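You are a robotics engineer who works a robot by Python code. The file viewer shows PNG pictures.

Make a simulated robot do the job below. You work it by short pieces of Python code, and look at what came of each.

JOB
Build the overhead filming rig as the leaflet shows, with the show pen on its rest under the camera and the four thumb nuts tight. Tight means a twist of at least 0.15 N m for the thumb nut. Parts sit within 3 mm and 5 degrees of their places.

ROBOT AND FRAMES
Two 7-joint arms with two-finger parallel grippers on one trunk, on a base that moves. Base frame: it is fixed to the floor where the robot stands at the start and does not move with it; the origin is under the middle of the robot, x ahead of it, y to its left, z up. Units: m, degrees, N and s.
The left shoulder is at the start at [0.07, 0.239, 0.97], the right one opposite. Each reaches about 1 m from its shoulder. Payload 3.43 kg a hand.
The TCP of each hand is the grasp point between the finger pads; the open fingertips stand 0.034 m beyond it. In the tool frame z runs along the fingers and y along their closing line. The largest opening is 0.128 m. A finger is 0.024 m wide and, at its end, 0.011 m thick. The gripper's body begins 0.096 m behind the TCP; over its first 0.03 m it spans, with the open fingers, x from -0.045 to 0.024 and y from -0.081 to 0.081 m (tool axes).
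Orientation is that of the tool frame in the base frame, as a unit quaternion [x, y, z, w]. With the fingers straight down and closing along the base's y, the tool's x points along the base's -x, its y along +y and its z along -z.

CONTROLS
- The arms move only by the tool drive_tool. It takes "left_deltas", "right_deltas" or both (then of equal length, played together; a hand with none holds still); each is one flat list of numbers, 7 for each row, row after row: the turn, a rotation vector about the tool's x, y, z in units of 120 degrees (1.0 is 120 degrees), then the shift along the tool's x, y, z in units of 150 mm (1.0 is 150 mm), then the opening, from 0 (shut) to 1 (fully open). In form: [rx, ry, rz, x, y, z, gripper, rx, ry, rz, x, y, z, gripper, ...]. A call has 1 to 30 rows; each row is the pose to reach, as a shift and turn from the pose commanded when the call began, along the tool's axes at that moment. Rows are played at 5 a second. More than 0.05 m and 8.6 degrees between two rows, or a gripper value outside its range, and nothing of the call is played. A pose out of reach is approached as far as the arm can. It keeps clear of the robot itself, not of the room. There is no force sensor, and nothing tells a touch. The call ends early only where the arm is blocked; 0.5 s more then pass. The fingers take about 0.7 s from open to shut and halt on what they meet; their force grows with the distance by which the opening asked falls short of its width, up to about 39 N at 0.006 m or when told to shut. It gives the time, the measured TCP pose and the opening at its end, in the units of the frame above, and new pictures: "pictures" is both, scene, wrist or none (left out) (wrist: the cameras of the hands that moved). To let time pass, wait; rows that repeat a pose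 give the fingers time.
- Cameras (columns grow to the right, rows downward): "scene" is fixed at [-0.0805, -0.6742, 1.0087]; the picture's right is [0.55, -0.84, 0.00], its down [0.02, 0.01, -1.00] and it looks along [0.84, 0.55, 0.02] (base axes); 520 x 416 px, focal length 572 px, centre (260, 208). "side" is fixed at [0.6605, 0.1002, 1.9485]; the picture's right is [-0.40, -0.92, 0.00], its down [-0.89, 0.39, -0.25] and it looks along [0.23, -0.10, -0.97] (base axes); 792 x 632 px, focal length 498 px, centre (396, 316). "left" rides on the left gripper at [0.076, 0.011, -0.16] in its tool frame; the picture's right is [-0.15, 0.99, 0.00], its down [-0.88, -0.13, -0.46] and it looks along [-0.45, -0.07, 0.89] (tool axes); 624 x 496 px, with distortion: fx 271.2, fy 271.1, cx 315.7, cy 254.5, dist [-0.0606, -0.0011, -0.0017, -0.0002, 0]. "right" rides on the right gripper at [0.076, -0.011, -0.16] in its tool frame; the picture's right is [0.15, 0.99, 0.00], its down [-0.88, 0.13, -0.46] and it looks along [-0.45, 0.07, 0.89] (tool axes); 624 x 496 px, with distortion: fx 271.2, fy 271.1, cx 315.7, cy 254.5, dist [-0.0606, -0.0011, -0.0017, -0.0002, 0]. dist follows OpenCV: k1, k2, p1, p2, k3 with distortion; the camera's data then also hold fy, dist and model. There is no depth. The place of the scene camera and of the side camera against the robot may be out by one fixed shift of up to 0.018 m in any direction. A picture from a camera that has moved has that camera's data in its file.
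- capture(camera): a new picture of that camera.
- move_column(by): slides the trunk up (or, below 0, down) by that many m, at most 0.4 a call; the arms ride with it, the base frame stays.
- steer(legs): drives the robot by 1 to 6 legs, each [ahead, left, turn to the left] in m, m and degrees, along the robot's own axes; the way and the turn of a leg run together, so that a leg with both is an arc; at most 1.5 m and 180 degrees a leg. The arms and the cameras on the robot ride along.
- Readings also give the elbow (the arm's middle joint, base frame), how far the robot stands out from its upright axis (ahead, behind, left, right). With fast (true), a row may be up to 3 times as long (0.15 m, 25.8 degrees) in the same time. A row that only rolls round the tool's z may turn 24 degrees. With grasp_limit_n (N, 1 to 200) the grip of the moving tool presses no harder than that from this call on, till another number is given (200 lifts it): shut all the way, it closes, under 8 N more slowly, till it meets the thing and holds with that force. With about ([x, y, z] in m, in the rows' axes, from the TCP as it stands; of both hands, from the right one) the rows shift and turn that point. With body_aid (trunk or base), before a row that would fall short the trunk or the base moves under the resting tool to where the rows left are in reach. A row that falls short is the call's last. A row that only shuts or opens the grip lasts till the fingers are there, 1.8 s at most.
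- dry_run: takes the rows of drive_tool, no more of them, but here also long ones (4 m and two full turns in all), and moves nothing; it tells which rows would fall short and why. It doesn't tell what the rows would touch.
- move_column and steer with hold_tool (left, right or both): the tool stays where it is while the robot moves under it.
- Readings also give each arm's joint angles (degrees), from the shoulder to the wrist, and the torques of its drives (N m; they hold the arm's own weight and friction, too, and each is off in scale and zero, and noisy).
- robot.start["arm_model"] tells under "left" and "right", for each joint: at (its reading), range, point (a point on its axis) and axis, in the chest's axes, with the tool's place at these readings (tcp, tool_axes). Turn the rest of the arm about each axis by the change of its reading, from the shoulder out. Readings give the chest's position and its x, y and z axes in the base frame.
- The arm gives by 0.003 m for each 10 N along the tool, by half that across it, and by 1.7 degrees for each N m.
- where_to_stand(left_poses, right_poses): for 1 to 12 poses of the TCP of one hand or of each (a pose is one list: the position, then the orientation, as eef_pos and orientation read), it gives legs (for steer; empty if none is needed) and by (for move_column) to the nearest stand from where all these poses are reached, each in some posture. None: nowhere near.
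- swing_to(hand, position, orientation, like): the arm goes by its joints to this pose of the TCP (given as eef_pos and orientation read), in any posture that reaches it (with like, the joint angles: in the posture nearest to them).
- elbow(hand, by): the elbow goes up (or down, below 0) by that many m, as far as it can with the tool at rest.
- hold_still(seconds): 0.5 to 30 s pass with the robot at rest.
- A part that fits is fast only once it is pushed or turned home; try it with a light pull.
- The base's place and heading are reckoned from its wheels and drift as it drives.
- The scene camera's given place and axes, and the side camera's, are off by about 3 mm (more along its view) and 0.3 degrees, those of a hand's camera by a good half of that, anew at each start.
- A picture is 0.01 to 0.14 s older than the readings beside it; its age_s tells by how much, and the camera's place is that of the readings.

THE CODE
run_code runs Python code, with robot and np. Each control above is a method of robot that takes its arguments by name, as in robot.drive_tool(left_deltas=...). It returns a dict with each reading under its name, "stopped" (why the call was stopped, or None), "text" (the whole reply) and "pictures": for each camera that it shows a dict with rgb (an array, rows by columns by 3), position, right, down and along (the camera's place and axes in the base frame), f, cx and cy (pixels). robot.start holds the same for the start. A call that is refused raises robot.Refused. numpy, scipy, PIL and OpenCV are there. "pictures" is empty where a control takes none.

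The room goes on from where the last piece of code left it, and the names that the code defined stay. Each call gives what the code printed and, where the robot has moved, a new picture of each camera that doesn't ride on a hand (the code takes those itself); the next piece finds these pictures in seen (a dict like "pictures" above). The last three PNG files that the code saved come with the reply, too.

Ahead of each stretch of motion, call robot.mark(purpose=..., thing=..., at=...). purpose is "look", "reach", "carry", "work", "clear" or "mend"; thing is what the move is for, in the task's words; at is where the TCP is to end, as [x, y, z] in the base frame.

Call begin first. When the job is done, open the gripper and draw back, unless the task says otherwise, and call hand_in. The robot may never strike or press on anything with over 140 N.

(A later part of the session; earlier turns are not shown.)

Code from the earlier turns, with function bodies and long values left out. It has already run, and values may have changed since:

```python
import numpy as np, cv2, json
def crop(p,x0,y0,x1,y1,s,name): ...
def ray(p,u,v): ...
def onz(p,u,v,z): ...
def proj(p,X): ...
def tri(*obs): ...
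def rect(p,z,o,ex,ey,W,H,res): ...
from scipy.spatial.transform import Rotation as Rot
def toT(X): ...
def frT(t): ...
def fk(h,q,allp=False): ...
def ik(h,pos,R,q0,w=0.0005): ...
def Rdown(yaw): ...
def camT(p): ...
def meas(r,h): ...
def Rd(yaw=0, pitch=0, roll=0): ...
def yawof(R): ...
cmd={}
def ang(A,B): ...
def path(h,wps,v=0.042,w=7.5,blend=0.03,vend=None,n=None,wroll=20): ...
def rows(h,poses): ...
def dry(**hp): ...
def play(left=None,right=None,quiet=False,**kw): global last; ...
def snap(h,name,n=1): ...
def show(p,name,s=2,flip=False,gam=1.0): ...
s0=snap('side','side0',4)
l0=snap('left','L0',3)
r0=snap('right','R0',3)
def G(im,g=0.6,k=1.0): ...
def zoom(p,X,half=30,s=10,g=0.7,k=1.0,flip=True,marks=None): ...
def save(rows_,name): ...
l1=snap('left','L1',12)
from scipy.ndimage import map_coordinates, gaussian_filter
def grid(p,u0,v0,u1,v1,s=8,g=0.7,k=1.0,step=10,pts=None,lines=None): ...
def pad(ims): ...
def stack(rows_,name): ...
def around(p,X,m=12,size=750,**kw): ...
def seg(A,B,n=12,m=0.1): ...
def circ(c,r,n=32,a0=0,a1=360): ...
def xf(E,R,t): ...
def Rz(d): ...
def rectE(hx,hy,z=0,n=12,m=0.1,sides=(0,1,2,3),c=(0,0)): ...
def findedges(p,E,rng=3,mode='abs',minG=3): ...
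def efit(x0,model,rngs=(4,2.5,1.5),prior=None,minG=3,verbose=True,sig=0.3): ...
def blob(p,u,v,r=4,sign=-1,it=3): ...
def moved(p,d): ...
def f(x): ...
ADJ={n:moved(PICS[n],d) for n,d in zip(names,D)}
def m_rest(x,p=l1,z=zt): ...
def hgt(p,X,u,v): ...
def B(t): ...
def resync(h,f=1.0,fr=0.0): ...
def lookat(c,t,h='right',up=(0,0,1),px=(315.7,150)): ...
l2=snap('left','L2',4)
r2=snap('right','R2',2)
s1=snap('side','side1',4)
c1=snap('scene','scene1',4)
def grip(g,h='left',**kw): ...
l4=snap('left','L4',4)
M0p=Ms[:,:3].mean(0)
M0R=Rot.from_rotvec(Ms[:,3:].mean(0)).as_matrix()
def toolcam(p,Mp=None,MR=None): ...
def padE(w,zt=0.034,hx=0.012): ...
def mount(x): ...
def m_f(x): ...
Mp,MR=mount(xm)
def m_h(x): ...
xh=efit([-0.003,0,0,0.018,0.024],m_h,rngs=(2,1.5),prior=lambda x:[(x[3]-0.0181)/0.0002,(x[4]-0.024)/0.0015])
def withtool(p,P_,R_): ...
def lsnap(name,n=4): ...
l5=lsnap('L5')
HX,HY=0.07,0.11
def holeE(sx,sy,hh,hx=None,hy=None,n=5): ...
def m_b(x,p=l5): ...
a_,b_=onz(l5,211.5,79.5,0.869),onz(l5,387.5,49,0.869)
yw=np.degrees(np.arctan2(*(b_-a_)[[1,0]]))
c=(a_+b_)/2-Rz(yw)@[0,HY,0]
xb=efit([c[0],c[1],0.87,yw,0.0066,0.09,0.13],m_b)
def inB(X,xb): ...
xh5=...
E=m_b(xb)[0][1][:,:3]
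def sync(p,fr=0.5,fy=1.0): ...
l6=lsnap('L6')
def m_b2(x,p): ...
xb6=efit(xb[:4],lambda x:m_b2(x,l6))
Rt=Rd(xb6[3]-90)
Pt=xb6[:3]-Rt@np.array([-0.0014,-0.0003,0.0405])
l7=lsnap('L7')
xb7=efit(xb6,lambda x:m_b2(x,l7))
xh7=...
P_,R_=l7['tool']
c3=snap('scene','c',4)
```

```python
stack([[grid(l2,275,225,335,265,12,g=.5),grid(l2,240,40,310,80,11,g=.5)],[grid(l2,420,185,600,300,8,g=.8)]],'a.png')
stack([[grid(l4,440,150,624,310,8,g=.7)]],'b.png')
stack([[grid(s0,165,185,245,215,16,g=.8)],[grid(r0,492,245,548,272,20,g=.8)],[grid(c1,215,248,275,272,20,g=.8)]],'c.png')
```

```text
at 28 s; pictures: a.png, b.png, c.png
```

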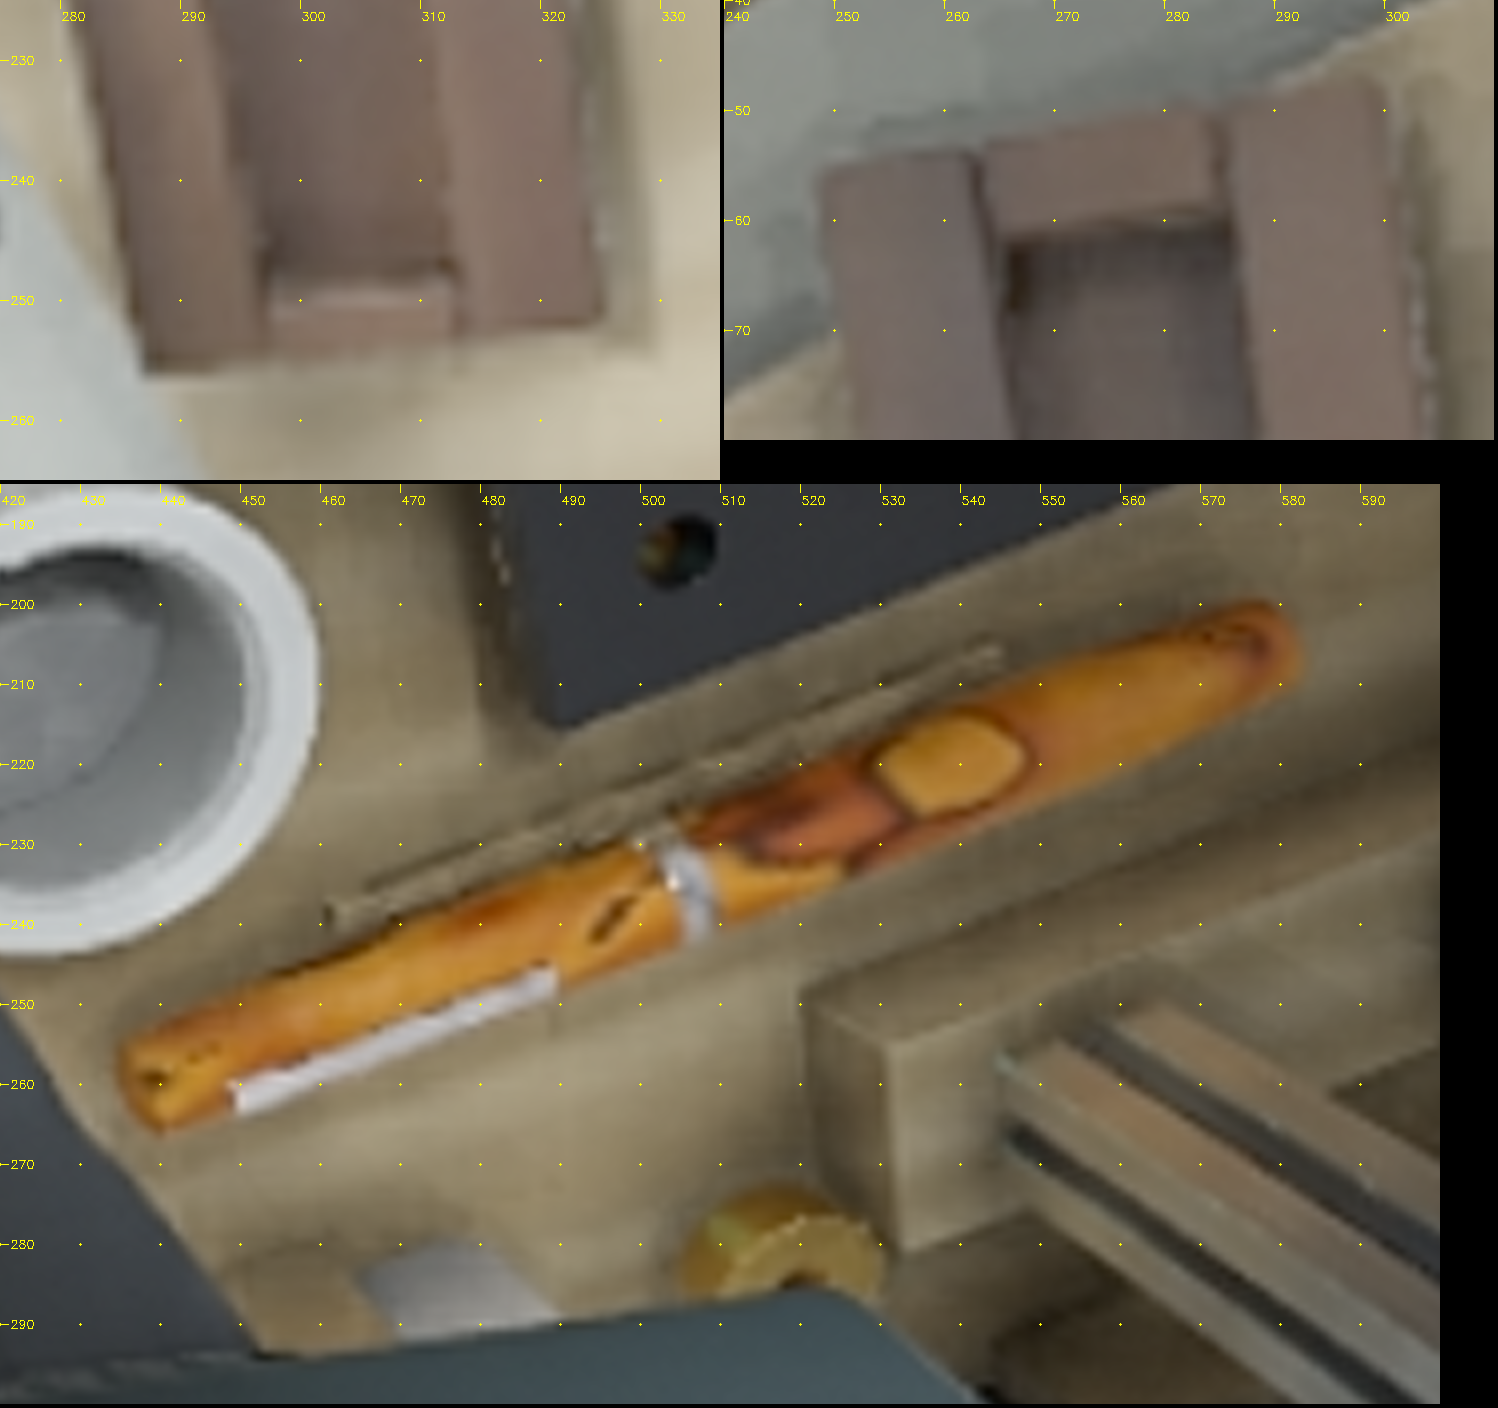

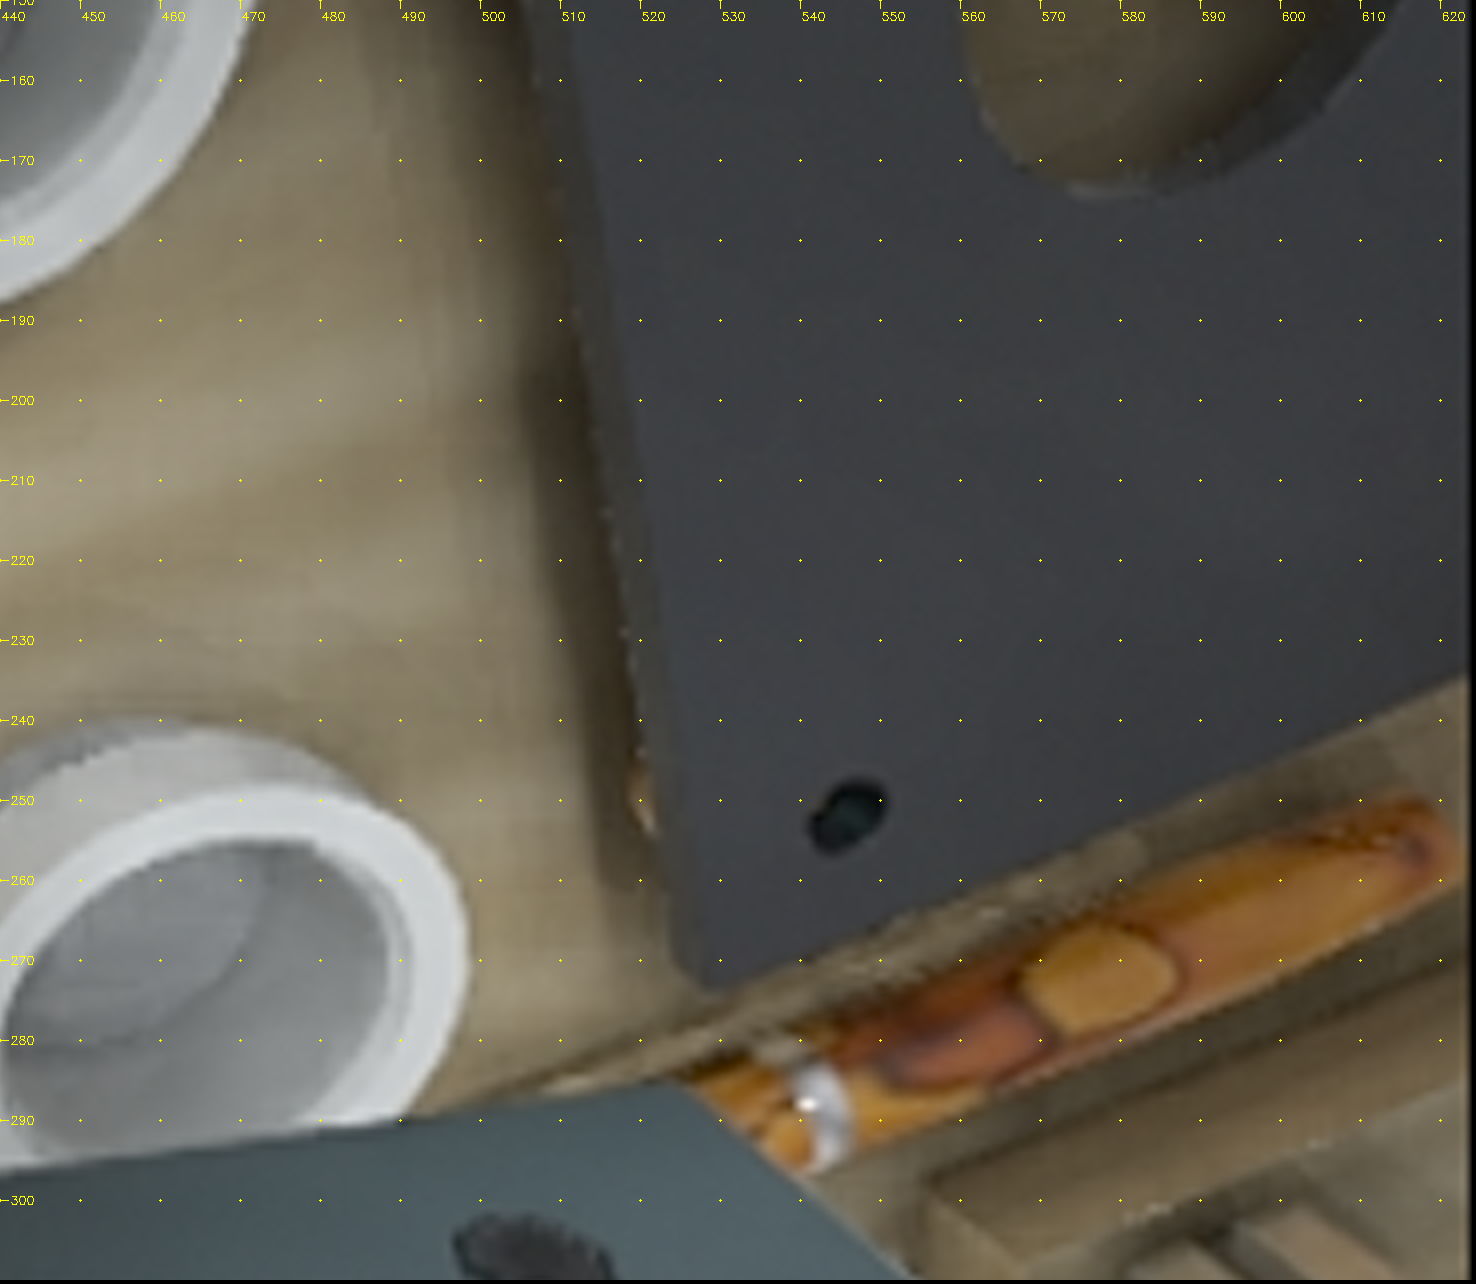

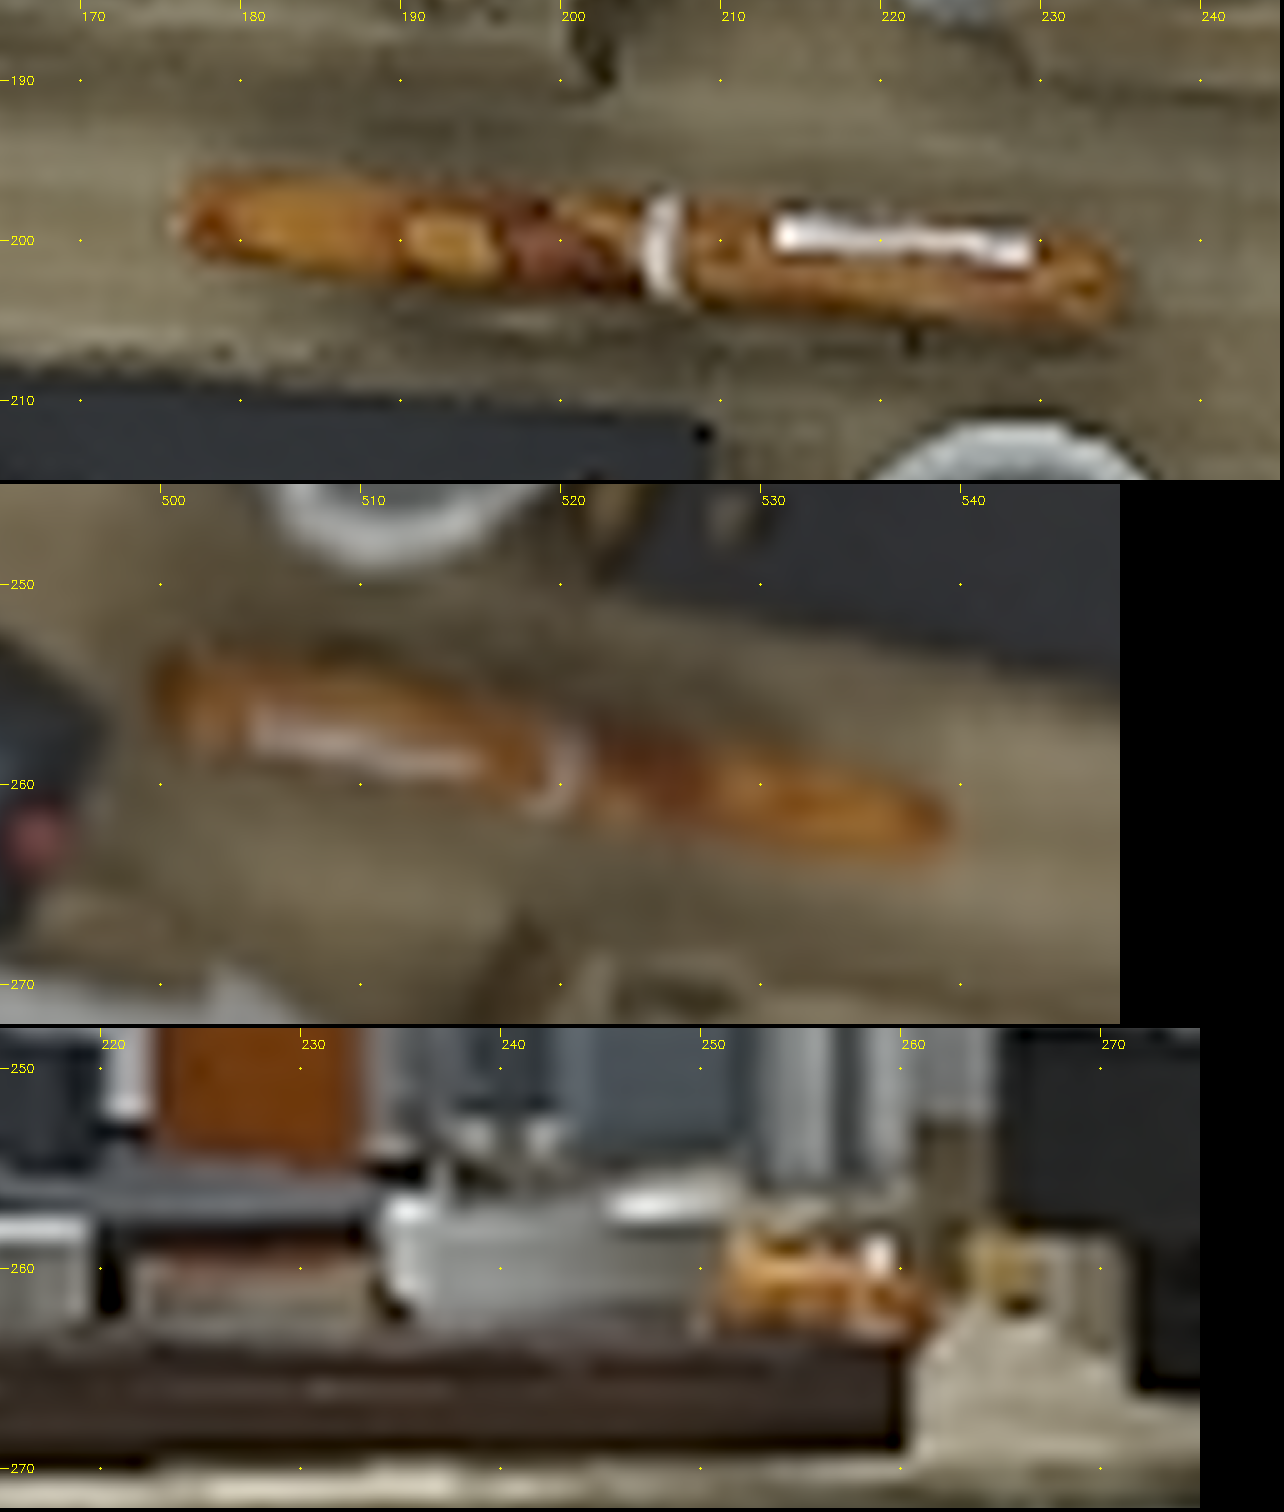

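```python
def boxE(x0,x1,y0,y1,z0,z1,n=10):
    E=[]
    for y in(y0,y1):
        for z in(z0,z1): E.append(seg((x0,y,z),(x1,y,z),n,0))
    for x in(x0,x1):
        for z in(z0,z1): E.append(seg((x,y0,z),(x,y1,z),2*n,0))
        for y in(y0,y1): E.append(seg((x,y,z0),(x,y,z1),n,0))
    return np.vstack(E)
def adj(p,n): 
    q=dict(p)
    for k in('position','right','down','along'): q[k]=ADJ[n][k]
    return q
bx=boxE(-0.045,0.024,-0.081,0.081,-0.126,-0.096)
P2,R2=l2['meas']; P7,R7=l7['tool']
s7=snap('side','s7',4)
stack([[around(adj(c1,'scene0'),xf(bx,R2,P2)[:,:3],m=28,g=.6),around(adj(c3,'scene0'),xf(bx,R7,P7)[:,:3],m=20,g=.6)],[around(adj(s1,'side0'),xf(bx,R2,P2)[:,:3],m=20,g=.6),around(r2,xf(bx,R2,P2)[:,:3],m=22,g=.5)]],'a.png')
Pr,Rr=r0['meas']
stack([[around(adj(s0,'side0'),xf(bx,Rr,Pr)[:,:3],m=50,g=.6,size=1000)],[grid(toolcam(l7,Mp,MR),0,250,624,496,2,pts=bx[:,:3],step=0)]],'b.png')
```

```text
at 28 s; pictures: a.png, b.png
```

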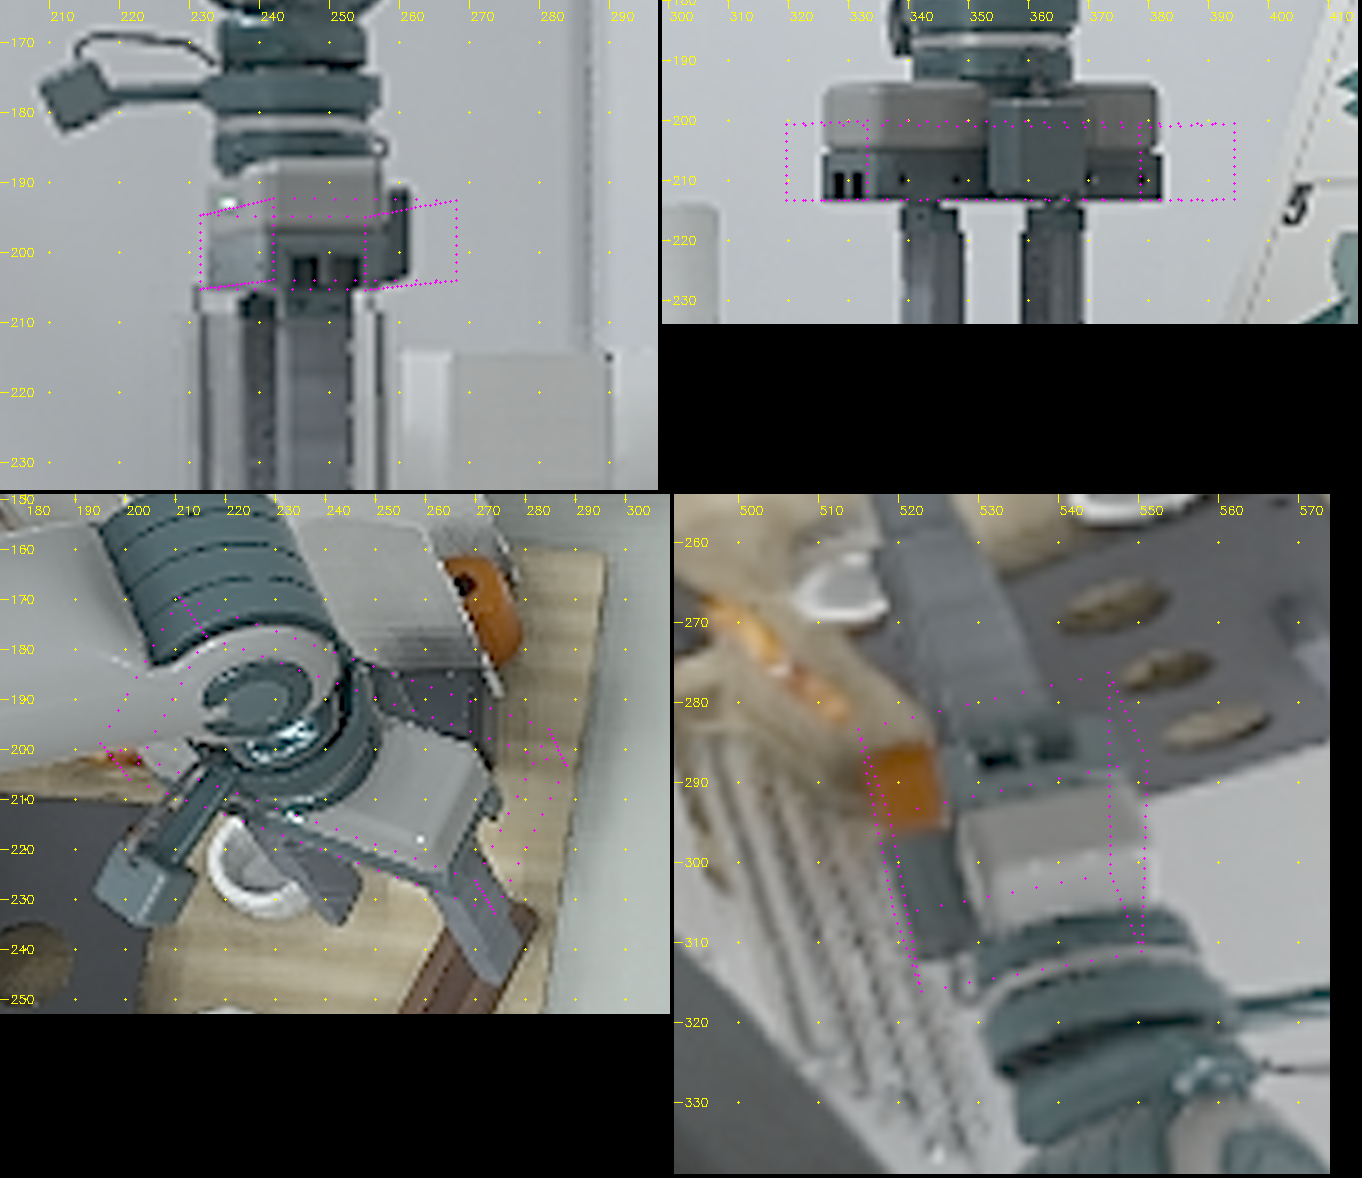

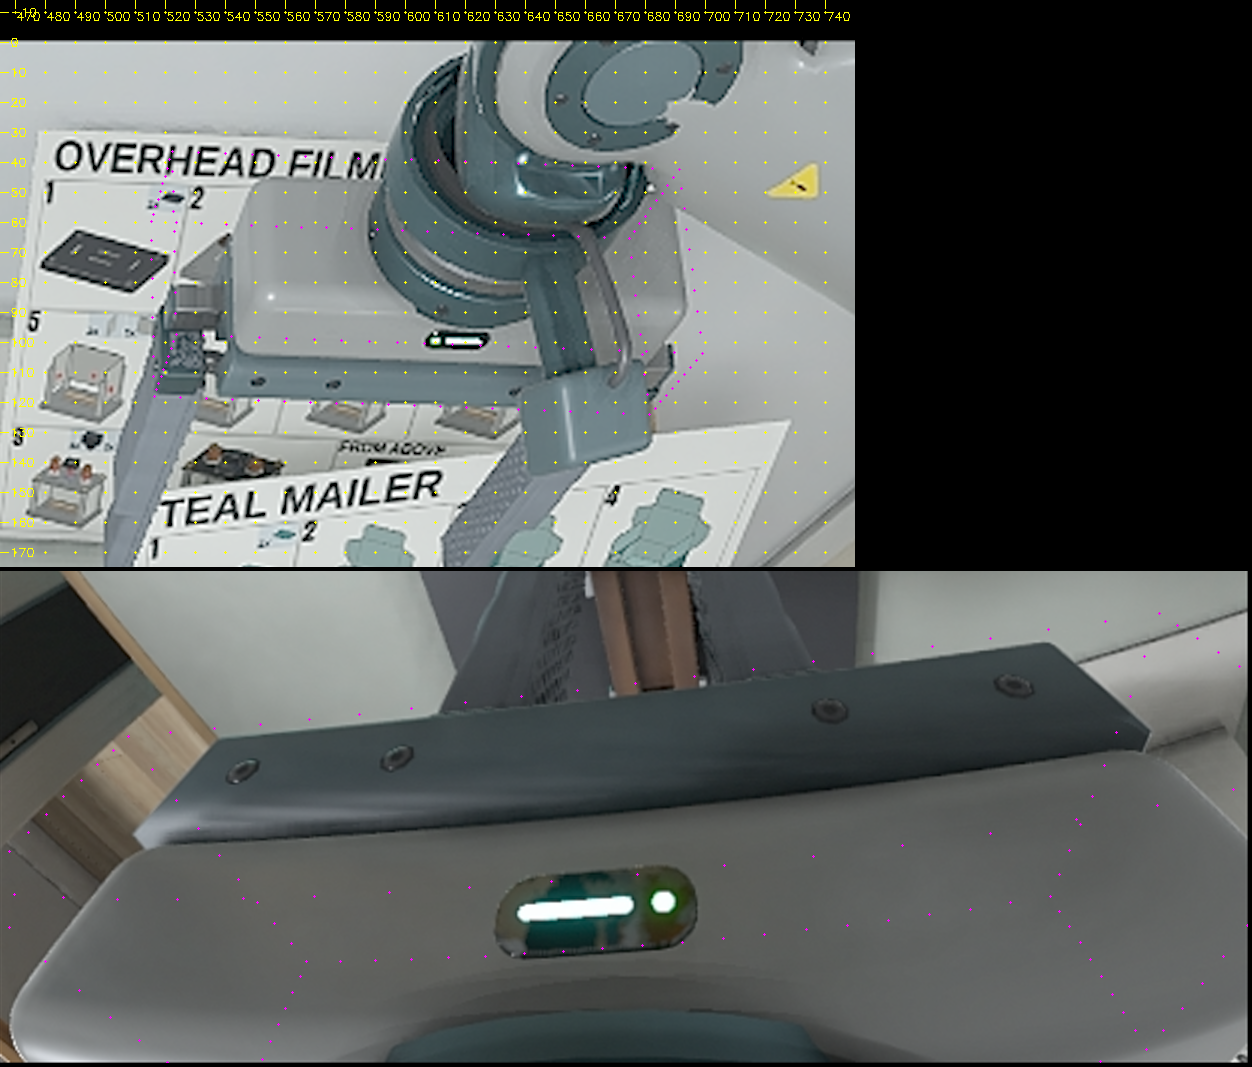

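```python
tc=toolcam(l7,Mp,MR)
for uv in[(108.5,335),(523,286.5)]: print('rail corner',onz(tc,*uv,-0.096))
def Ry(d): return Rot.from_euler('y',d,degrees=True).as_matrix()
def Rx(d): return Rot.from_euler('x',d,degrees=True).as_matrix()
BASE=np.array([0.2797,-0.7475,0.8709,-10.68])
sync(l7,0.3,0.7)
robot.mark(purpose="clear",thing="pen rest",at=B((0.27,-0.74,0.98)))
p0,R0c,_=cmd['left']
play(left=[(p0,R0c,0.40)],quiet=True)
Rpen=Ry(-11.5)@Rd(-91.5); cpen=np.array([0.251,-0.308,0.866]); Pg=cpen-Rpen[:,2]*0.0325
robot.mark(purpose="reach",thing="show pen",at=B(Pg))
pl_=path('left',[(p0+[0,0,0.06],R0c,0.40),((0.215,-0.56,1.02),Ry(-6)@Rd(-96),0.3),((0.215,-0.35,1.0),Rpen,0.24),(Pg-Rpen[:,2]*0.055,Rpen,0.24)])
dry(left=pl_); play(left=pl_)
l8=lsnap('L8'); s8=snap('side','s8',4)
stack([[grid(l8,100,0,560,330,3,step=20)],[grid(s8,325,145,465,250,6)]],'a.png')
```

```text
rail corner [ 0.0213 -0.0649 -0.096 ]
rail corner [ 0.0214  0.0642 -0.096 ]
every row is in reach
t=32.6 left cmd [ 0.2336 -0.308   0.9517] err mm [-3.4 -1.2 -1.4] rot [-0.05  0.19  0.31] w 0.0315 
   q [97.1, 68.7, -114.3, 105.1, 80.4, -63.3, -51.8] tau [18.99, -5.52, 11.74, -1.15, -0.28, 0.31, 0.15] elbow [-0.095 -0.145  1.288]
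at 33 s; pictures: scene, side, a.png
```

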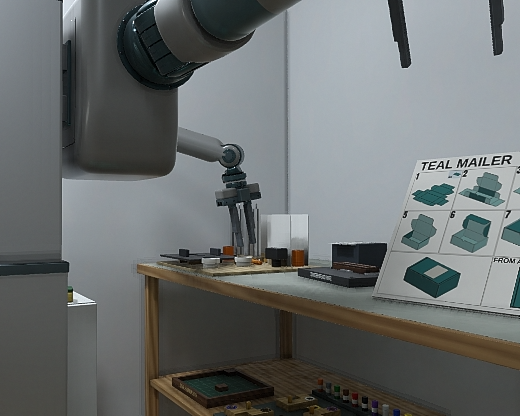

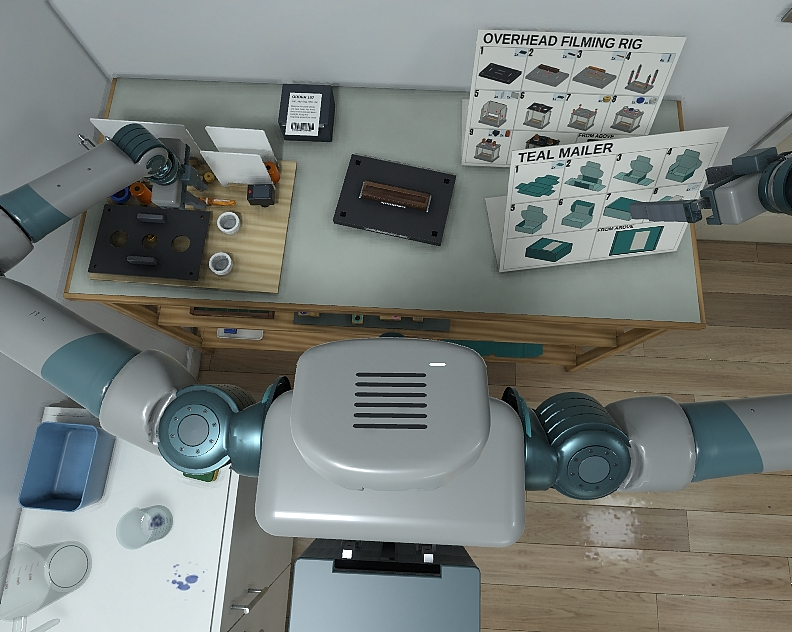

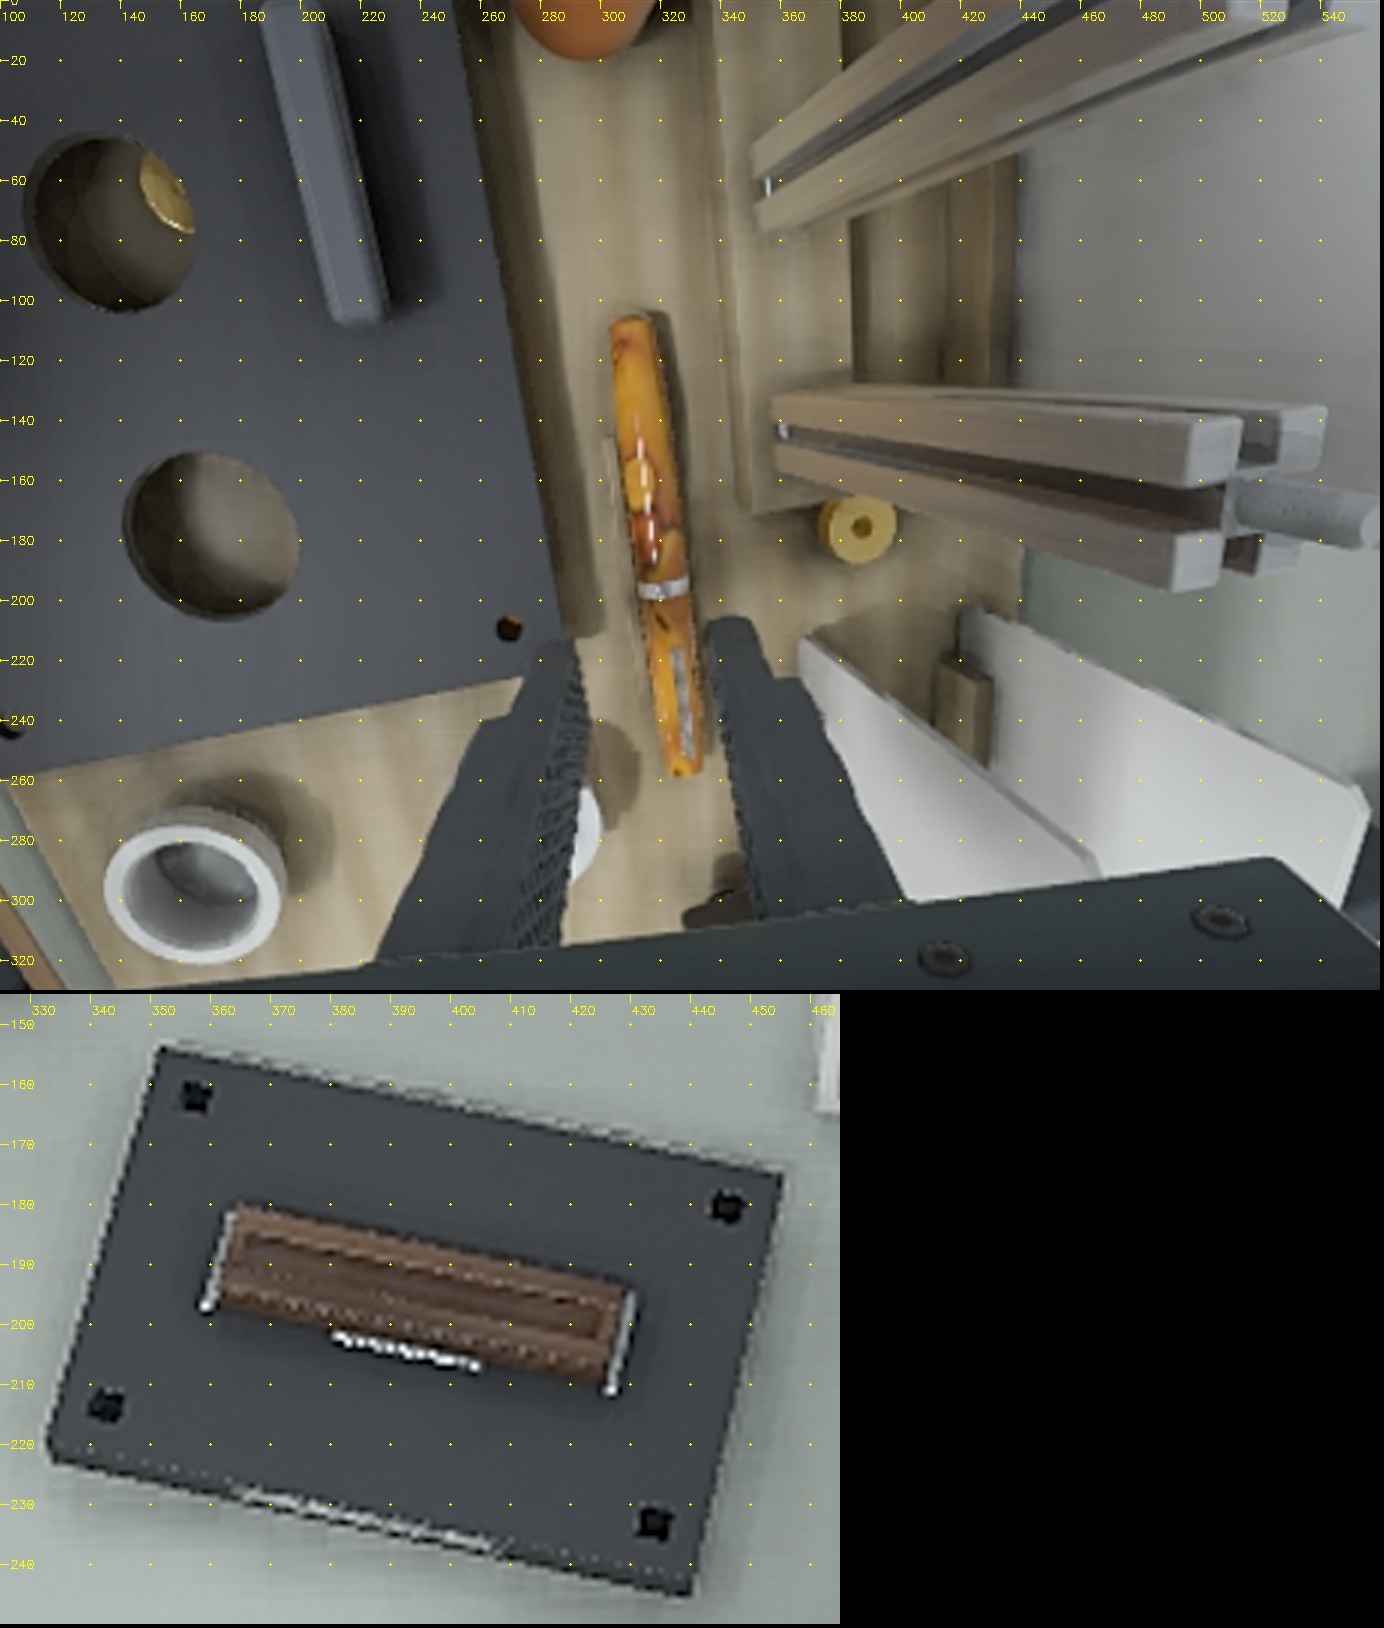

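```python
def recal(p):
    Rc=np.stack([p['right'],p['down'],p['along']],1); R_=Rot.from_matrix(Rc@M0R.T).as_matrix(); P_=(p['position']-R_@M0p+p['meas'][0])/2
    findedges(p,circ(P_+R_[:,2]*0.05,0.01,4)); return withtool(p,P_,R_)
k0,k1,k2,k4=[recal(p) for p in(l0,l1,l2,l4)]
def tmove(p,d):
    P_,R_=p['tool']; return withtool(p,P_+d[:3],Rot.from_rotvec(d[3:6]).as_matrix()@R_)
def handmask(p):
    """pixels covered by the hand"""
    m=np.zeros((496,624),np.uint8); q=toolcam(p,Mp,MR); w=p['w']/2
    cv2.fillPoly(m,[np.array([[0,420],[60,385],[104,331],[524,282],[580,335],[624,350],[624,496],[0,496]],np.int32)],1)
    for s in(-1,1):
        X=[(x,s*(w+y),z) for x in(-.0135,.0135) for y,z in[(-.0005,.0355),(.0125,.0355),(.021,.005),(.024,-.1),(-.0005,-.1)]]
        cv2.fillConvexPoly(m,cv2.convexHull(np.round(proj(q,X)).astype(np.int32)),1)
    return cv2.dilate(m,np.ones((5,5),np.uint8))
def vis(p,E,extra=None):
    if 'hm' not in p: p['hm']=handmask(p)
    uv=np.atleast_2d(proj(p,E[:,:3])); z=(E[:,:3]-p['position'])@p['along']
    d=(E[:,:3]-p['position']); rr=np.hypot(d@p['right'],d@p['down'])/np.maximum(z,1e-6)
    ok=(z>0.02)&(rr<1.9)&(uv[:,0]>4)&(uv[:,0]<619)&(uv[:,1]>4)&(uv[:,1]<491); I=np.clip(np.round(uv).astype(int),0,[623,495])
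    ok&=p['hm'][I[:,1],I[:,0]]==0
    if extra is not None: ok&=extra[I[:,1],I[:,0]]==0
    return ok
def plateE(x,cam):
    """top face edges that show as plain edges from cam; x: centre, yaw, hx, hy, r side, r mid, r corner, y side"""
    R=Rz(x[3]); E=[rectE(x[4],x[5],0,16,0.05)]
    for sx in(-1,1):
        for sy in(-1,1): E.append(circ((sx*HX,sy*HY,0),x[8],10))
    E+=[circ((0,x[9],0),x[6],20),circ((0,-x[9],0),x[6],20),circ((0,0,0),x[7],20)]
    return xf(np.vstack(E),R,np.array(x[:3]))
def plate_ok(x,p):
    E=plateE(x,None); ok=vis(p,E); nrm=np.cross(E[:,3:],[0,0,1]); facing=((p['position']-E[:,:3])*nrm).sum(1)
    ok[:64]&=facing[:64]<0      # outline: far sides only
    ok[64:]&=facing[64:]>0      # holes: near rims only
    return ok
xp0=np.array([0.138,-0.1851,0.881,-2.05,0.085,0.125,0.021,0.018,0.0035,0.07])
pics=[k0,k1,k2,k4,l8]
stack([[around(p,plateE(xp0,None)[plate_ok(xp0,p),:3],size=750,step=0) for p in pics[1:3]],[around(p,plateE(xp0,None)[plate_ok(xp0,p),:3],size=750,step=0) for p in (k0,l8)]],'a.png')
```

```text
at 33 s; pictures: a.png
```

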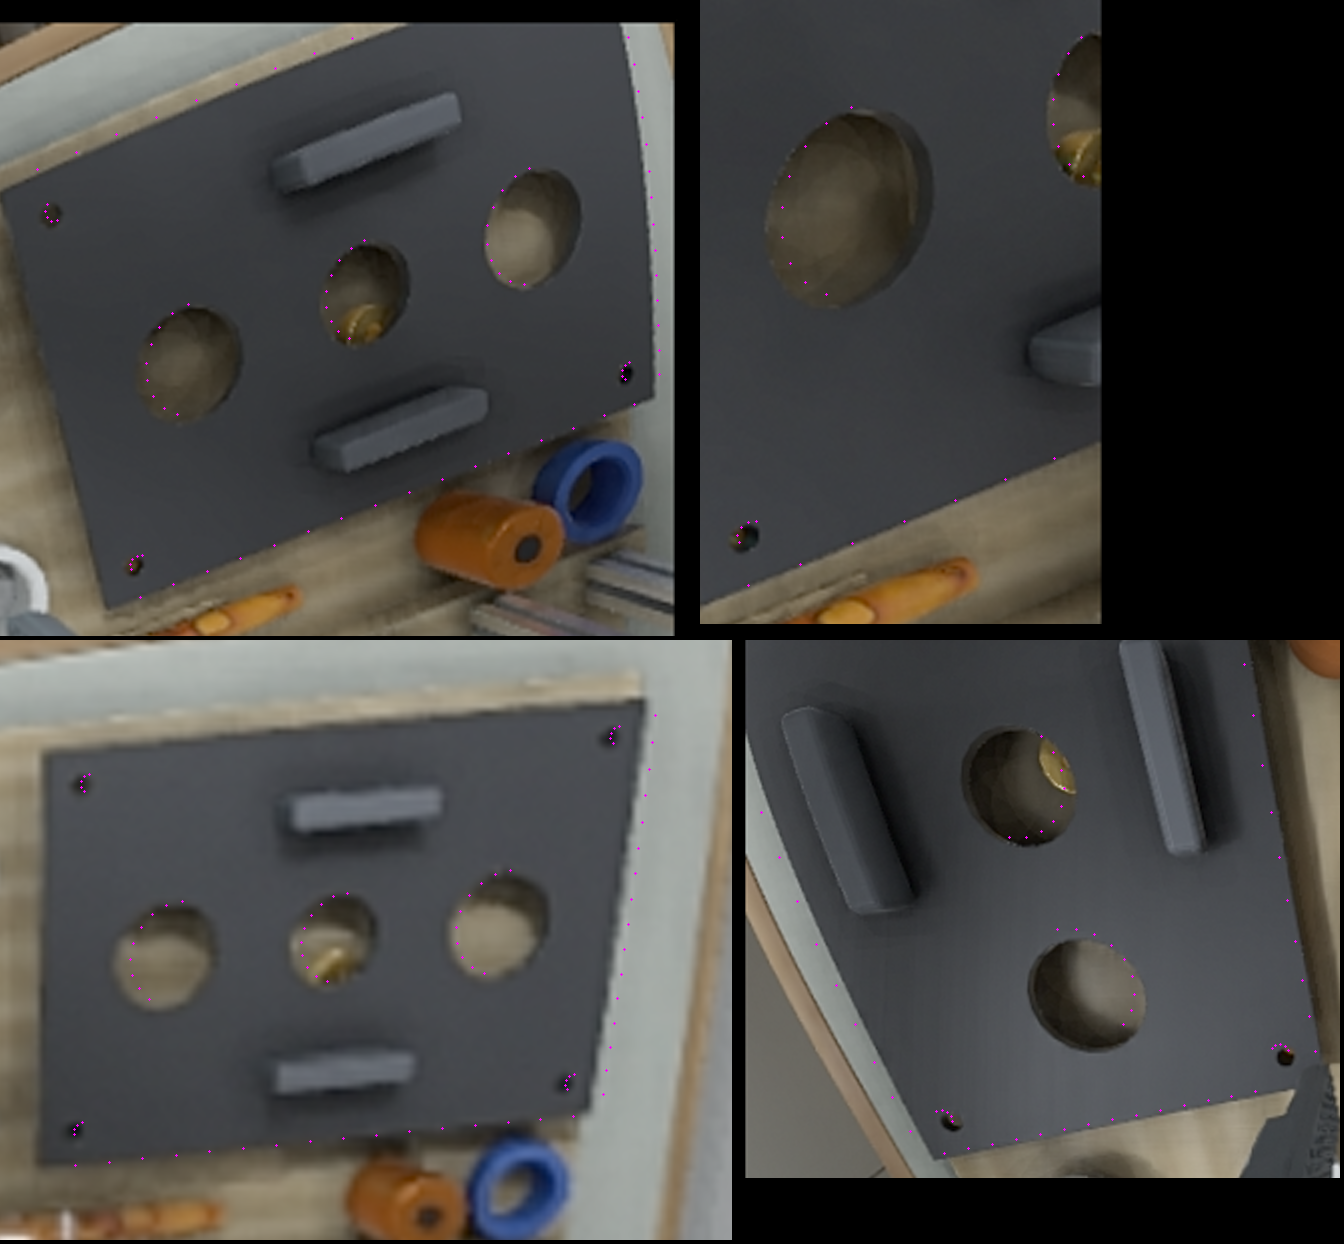

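```python
def silE(p,A,Bp,r,n=10):
    A=np.array(A,float);Bp=np.array(Bp,float); t=np.linspace(0,1,n)[:,None]; X=A+t*(Bp-A); d=(Bp-A)/np.linalg.norm(Bp-A)
    v=p['position']-X; v-=(v@d)[:,None]*d; D=np.linalg.norm(v,axis=1)[:,None]; v/=D; s=np.cross(d,v); c=r/D
    return np.vstack([np.hstack([X+r*(sg*s*np.sqrt(1-c*c)+v*c),np.tile(d,(n,1))]) for sg in(-1,1)])
xp0=np.array([0.138,-0.1865,0.881,-2.05,0.0835,0.1245,0.021,0.018,0.0035,0.0715])
oks=[plate_ok(xp0,p) for p in pics]
def penE(y,p):
    u=Rz(y[2])@[0,1,0]; c=np.array([y[0],-0.30,y[1]])
    return np.vstack([silE(p,c-0.045*u,c-0.008*u,y[3]),silE(p,c+0.008*u,c+0.035*u,y[4])])
y0=np.array([0.250,0.866,-1.8,0.007,0.0068])
oks2=[vis(p,penE(y0,p)) for p in pics]
def m_j(x):
    out=[]
    for i,p in enumerate(pics):
        q=tmove(p,x[15+6*i:21+6*i]); out.append((q,np.vstack([plateE(x[:10],None)[oks[i]],penE(x[10:15],q)[oks2[i]]])))
    return out
pri=lambda x:np.concatenate([np.r_[x[15+6*i:18+6*i]/0.0008,x[18+6*i:21+6*i]/0.002] for i in range(len(pics))])
xj=efit(np.r_[xp0,y0,np.zeros(6*len(pics))],m_j,rngs=(4,3,2,1.5),prior=pri,minG=2)
print(xj[:10],xj[10:15]);print((xj[15:].reshape(-1,6)*[1000,1000,1000,57.3,57.3,57.3]).round(2))
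mm=m_j(xj)
stack([[grid(mm[4][0],100,30,350,280,4,pts=mm[4][1][:,:3],step=0),grid(mm[4][0],295,95,345,265,6,pts=mm[4][1][:,:3],step=10)],[grid(mm[2][0],420,185,600,280,7,pts=mm[2][1][:,:3],step=0)]],'a.png')
```

```text
[94/106 med 0.18] [96/99 med 0.15] [63/69 med 0.16] [40/44 med 0.25] [89/100 med 0.12] 
 sd [0.0004 0.0004 0.0005 0.0618 0.0001 0.0001 0.0001 0.0001 0.0001 0.0001 0.0005 0.0006 0.1311 0.0001 0.0001 0.0007 0.0006 0.0007 0.0011 0.0012 0.0013 0.0005
 0.0004 0.0005 0.0011 0.0015 0.0012 0.0005 0.0004 0.0005 0.0015 0.0016 0.0014 0.0004 0.0004 0.0005 0.0019 0.0016 0.0014 0.0004 0.0004 0.0005 0.0016 0.0016
 0.0012]
[ 0.1394 -0.1872  0.8798 -2.1776  0.085   0.1251  0.0214  0.0184  0.0037  0.0721] [ 0.2511  0.8644 -1.4725  0.0063  0.0061]
[[ 0.08 -0.07 -0.02  0.09 -0.   -0.08]
 [ 0.35 -0.24  0.62 -0.11  0.06  0.01]
 [ 0.27 -0.65 -0.52 -0.11 -0.06  0.  ]
 [ 0.02  0.19 -0.14  0.    0.1  -0.05]
 [-0.73  0.77  0.06  0.04 -0.03  0.06]]
at 33 s; pictures: a.png
```

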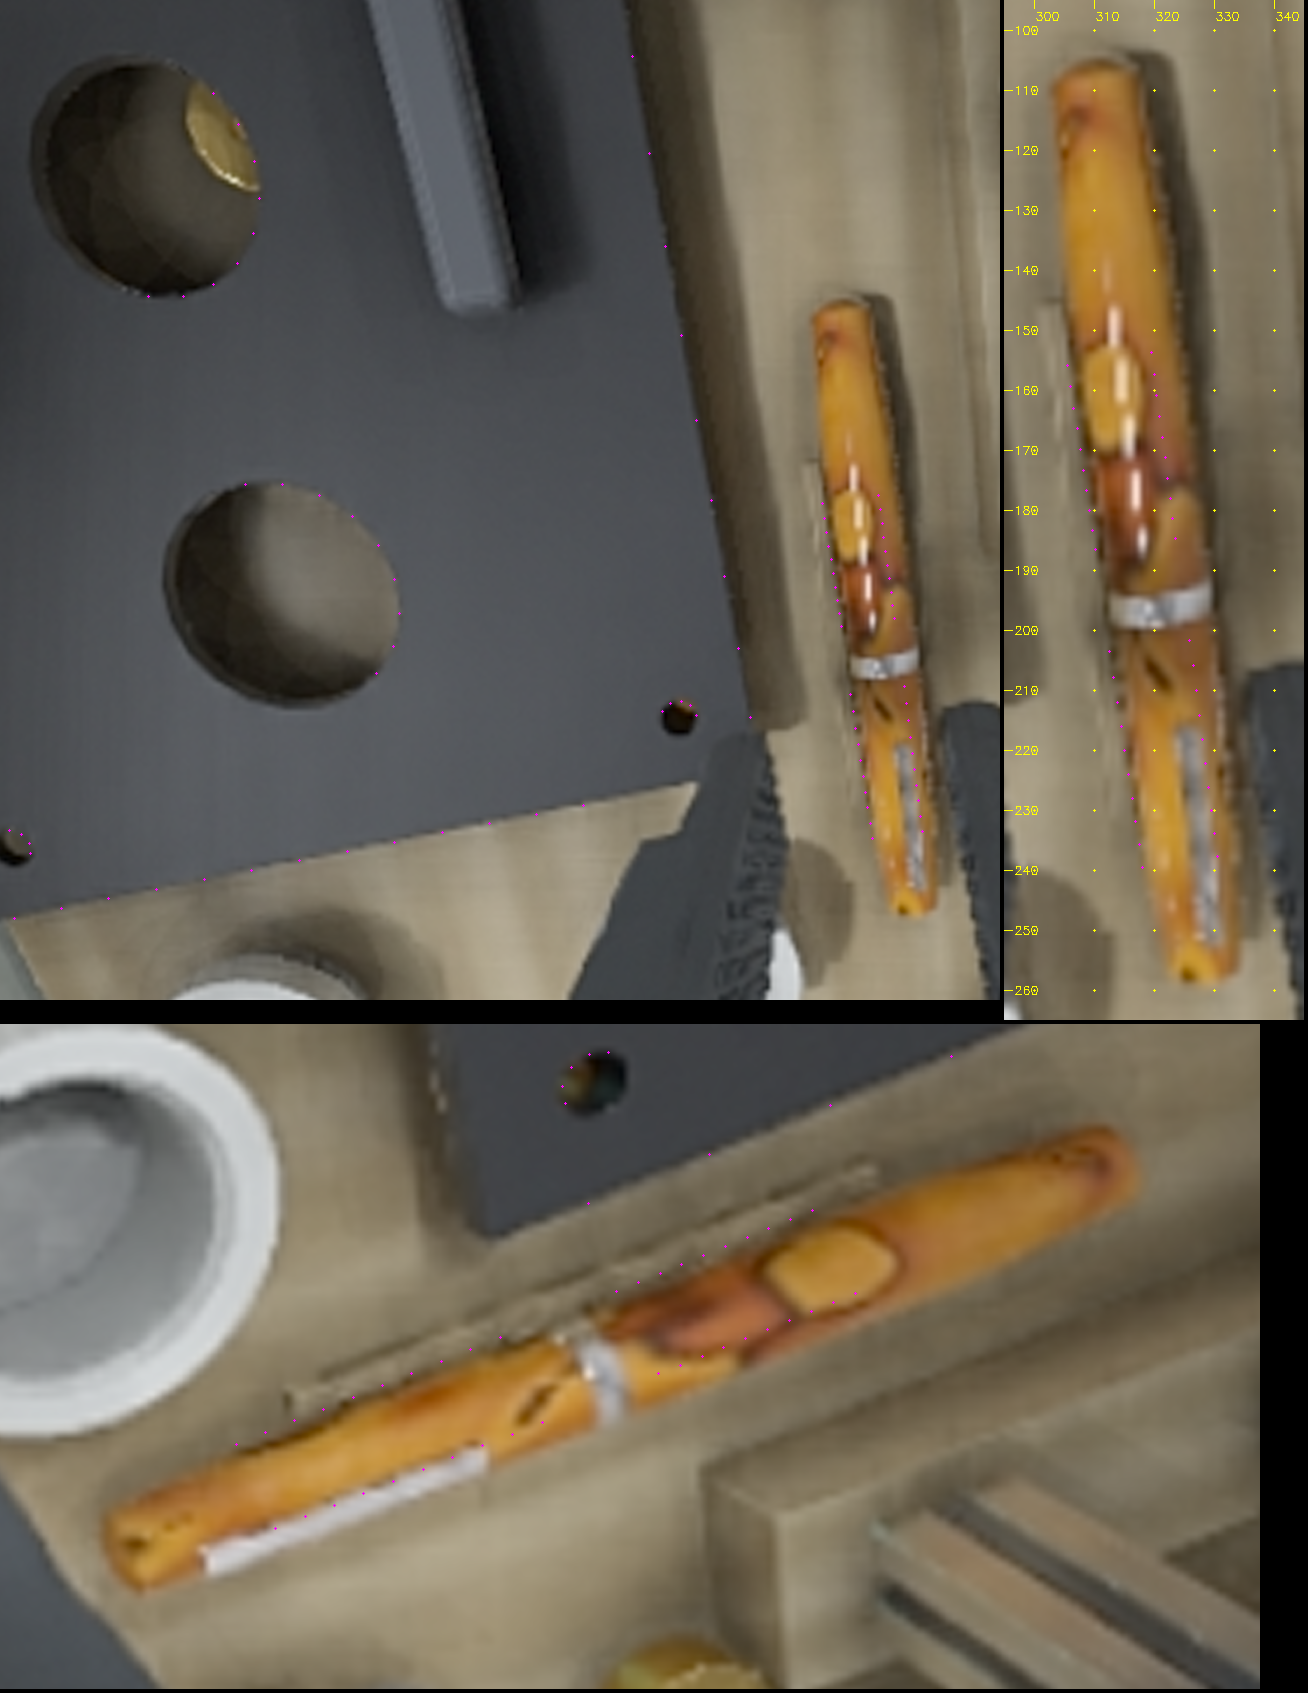

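```python
PLATE=xj[:10].copy(); kk=[m[0] for m in mm]
def chroma(p):
    q=dict(p); f=p['f32'].astype(float); s=(f[...,0]-f[...,2])/(f.sum(-1)+20)*300
    q['sm']=np.repeat(gaussian_filter(s,0.5)[...,None],3,-1); return q
kc=[chroma(p) for p in kk]
y0=np.array([0.2535,0.8645,-2.1,0.007,0.007])
oks2=[vis(p,penE(y0,p)) for p in kc]
m_p=lambda y:[(p,penE(y,p)[o]) for p,o in zip(kc,oks2)]
yp=efit(y0,m_p,rngs=(3,2,1.5));print(yp)
mp=m_p(yp)
e1=onz(kk[4],310.5,105.5,yp[1]);e2=onz(kk[4],328,258,yp[1]+0.004);print('ends',e1,e2,np.linalg.norm(e1-e2),(e1+e2)/2)
print('ends L2',tri((kk[4],310.5,105.5),(kk[2],580.5,204.5)),tri((kk[4],328,257),(kk[2],438.5,260)))
print('ledge end',tri((kk[4],303,146),(kk[2],544,206)))
print('clip ends',tri((kk[4],325.3,216.5),(kk[2],489,247)),tri((kk[4],329.5,252.5),(kk[2],449,262)))
print('panel corner',onz(kk[4],465,287,1.006),'s2',onz(kk[4],556,272,1.006),onz(kk[4],366,214,0.858))
print('post4 top corners',[onz(kk[4],u,v,1.025) for u,v in[(495,140),(490,197),(542,135.5),(532,189)]])
print('board: rack foot',tri((kk[4],350.5,171),(kk[2],530.5,255.5)))
stack([[grid(kk[4],295,95,345,265,6,pts=mp[4][1][:,:3],step=10),grid(kk[4],470,120,570,210,10)],[grid(kk[2],420,185,600,280,7,pts=mp[2][1][:,:3],step=0)]],'a.png')
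```

```text
[20/26 med 0.50] [15/15 med 0.50] [38/40 med 0.36] [16/20 med 0.25] [38/40 med 0.24] 
 sd [0.0001 0.0001 0.0957 0.0001 0.0001]
[ 0.2525  0.8667 -2.2607  0.0074  0.0075]
ends [ 0.2567 -0.2269  0.8667] [ 0.2494 -0.3639  0.8707] 0.1372543640584902 [ 0.253  -0.2954  0.8687]
ends L2 (array([ 0.2564, -0.2267,  0.8664]), [0.0003, 0.0003]) (array([ 0.2498, -0.3643,  0.8674]), [0.0004, 0.0004])
ledge end (array([ 0.2455, -0.2566,  0.8604]), [0.0003, 0.0003])
clip ends (array([ 0.2528, -0.3192,  0.8744]), [0.0001, 0.0001]) (array([ 0.2515, -0.3569,  0.8737]), [0.0002, 0.0002])
panel corner [ 0.2977 -0.3276  1.006 ] s2 [ 0.3611 -0.3369  1.006 ] [ 0.2974 -0.3321  0.858 ]
post4 top corners [array([ 0.2882, -0.2517,  1.025 ]), array([ 0.2886, -0.2719,  1.025 ]), array([ 0.3088, -0.2531,  1.025 ]), array([ 0.3081, -0.2726,  1.025 ])]
board: rack foot (array([ 0.2814, -0.2834,  0.8743]), [0.0001, 0.0001])
at 33 s; pictures: a.png
```

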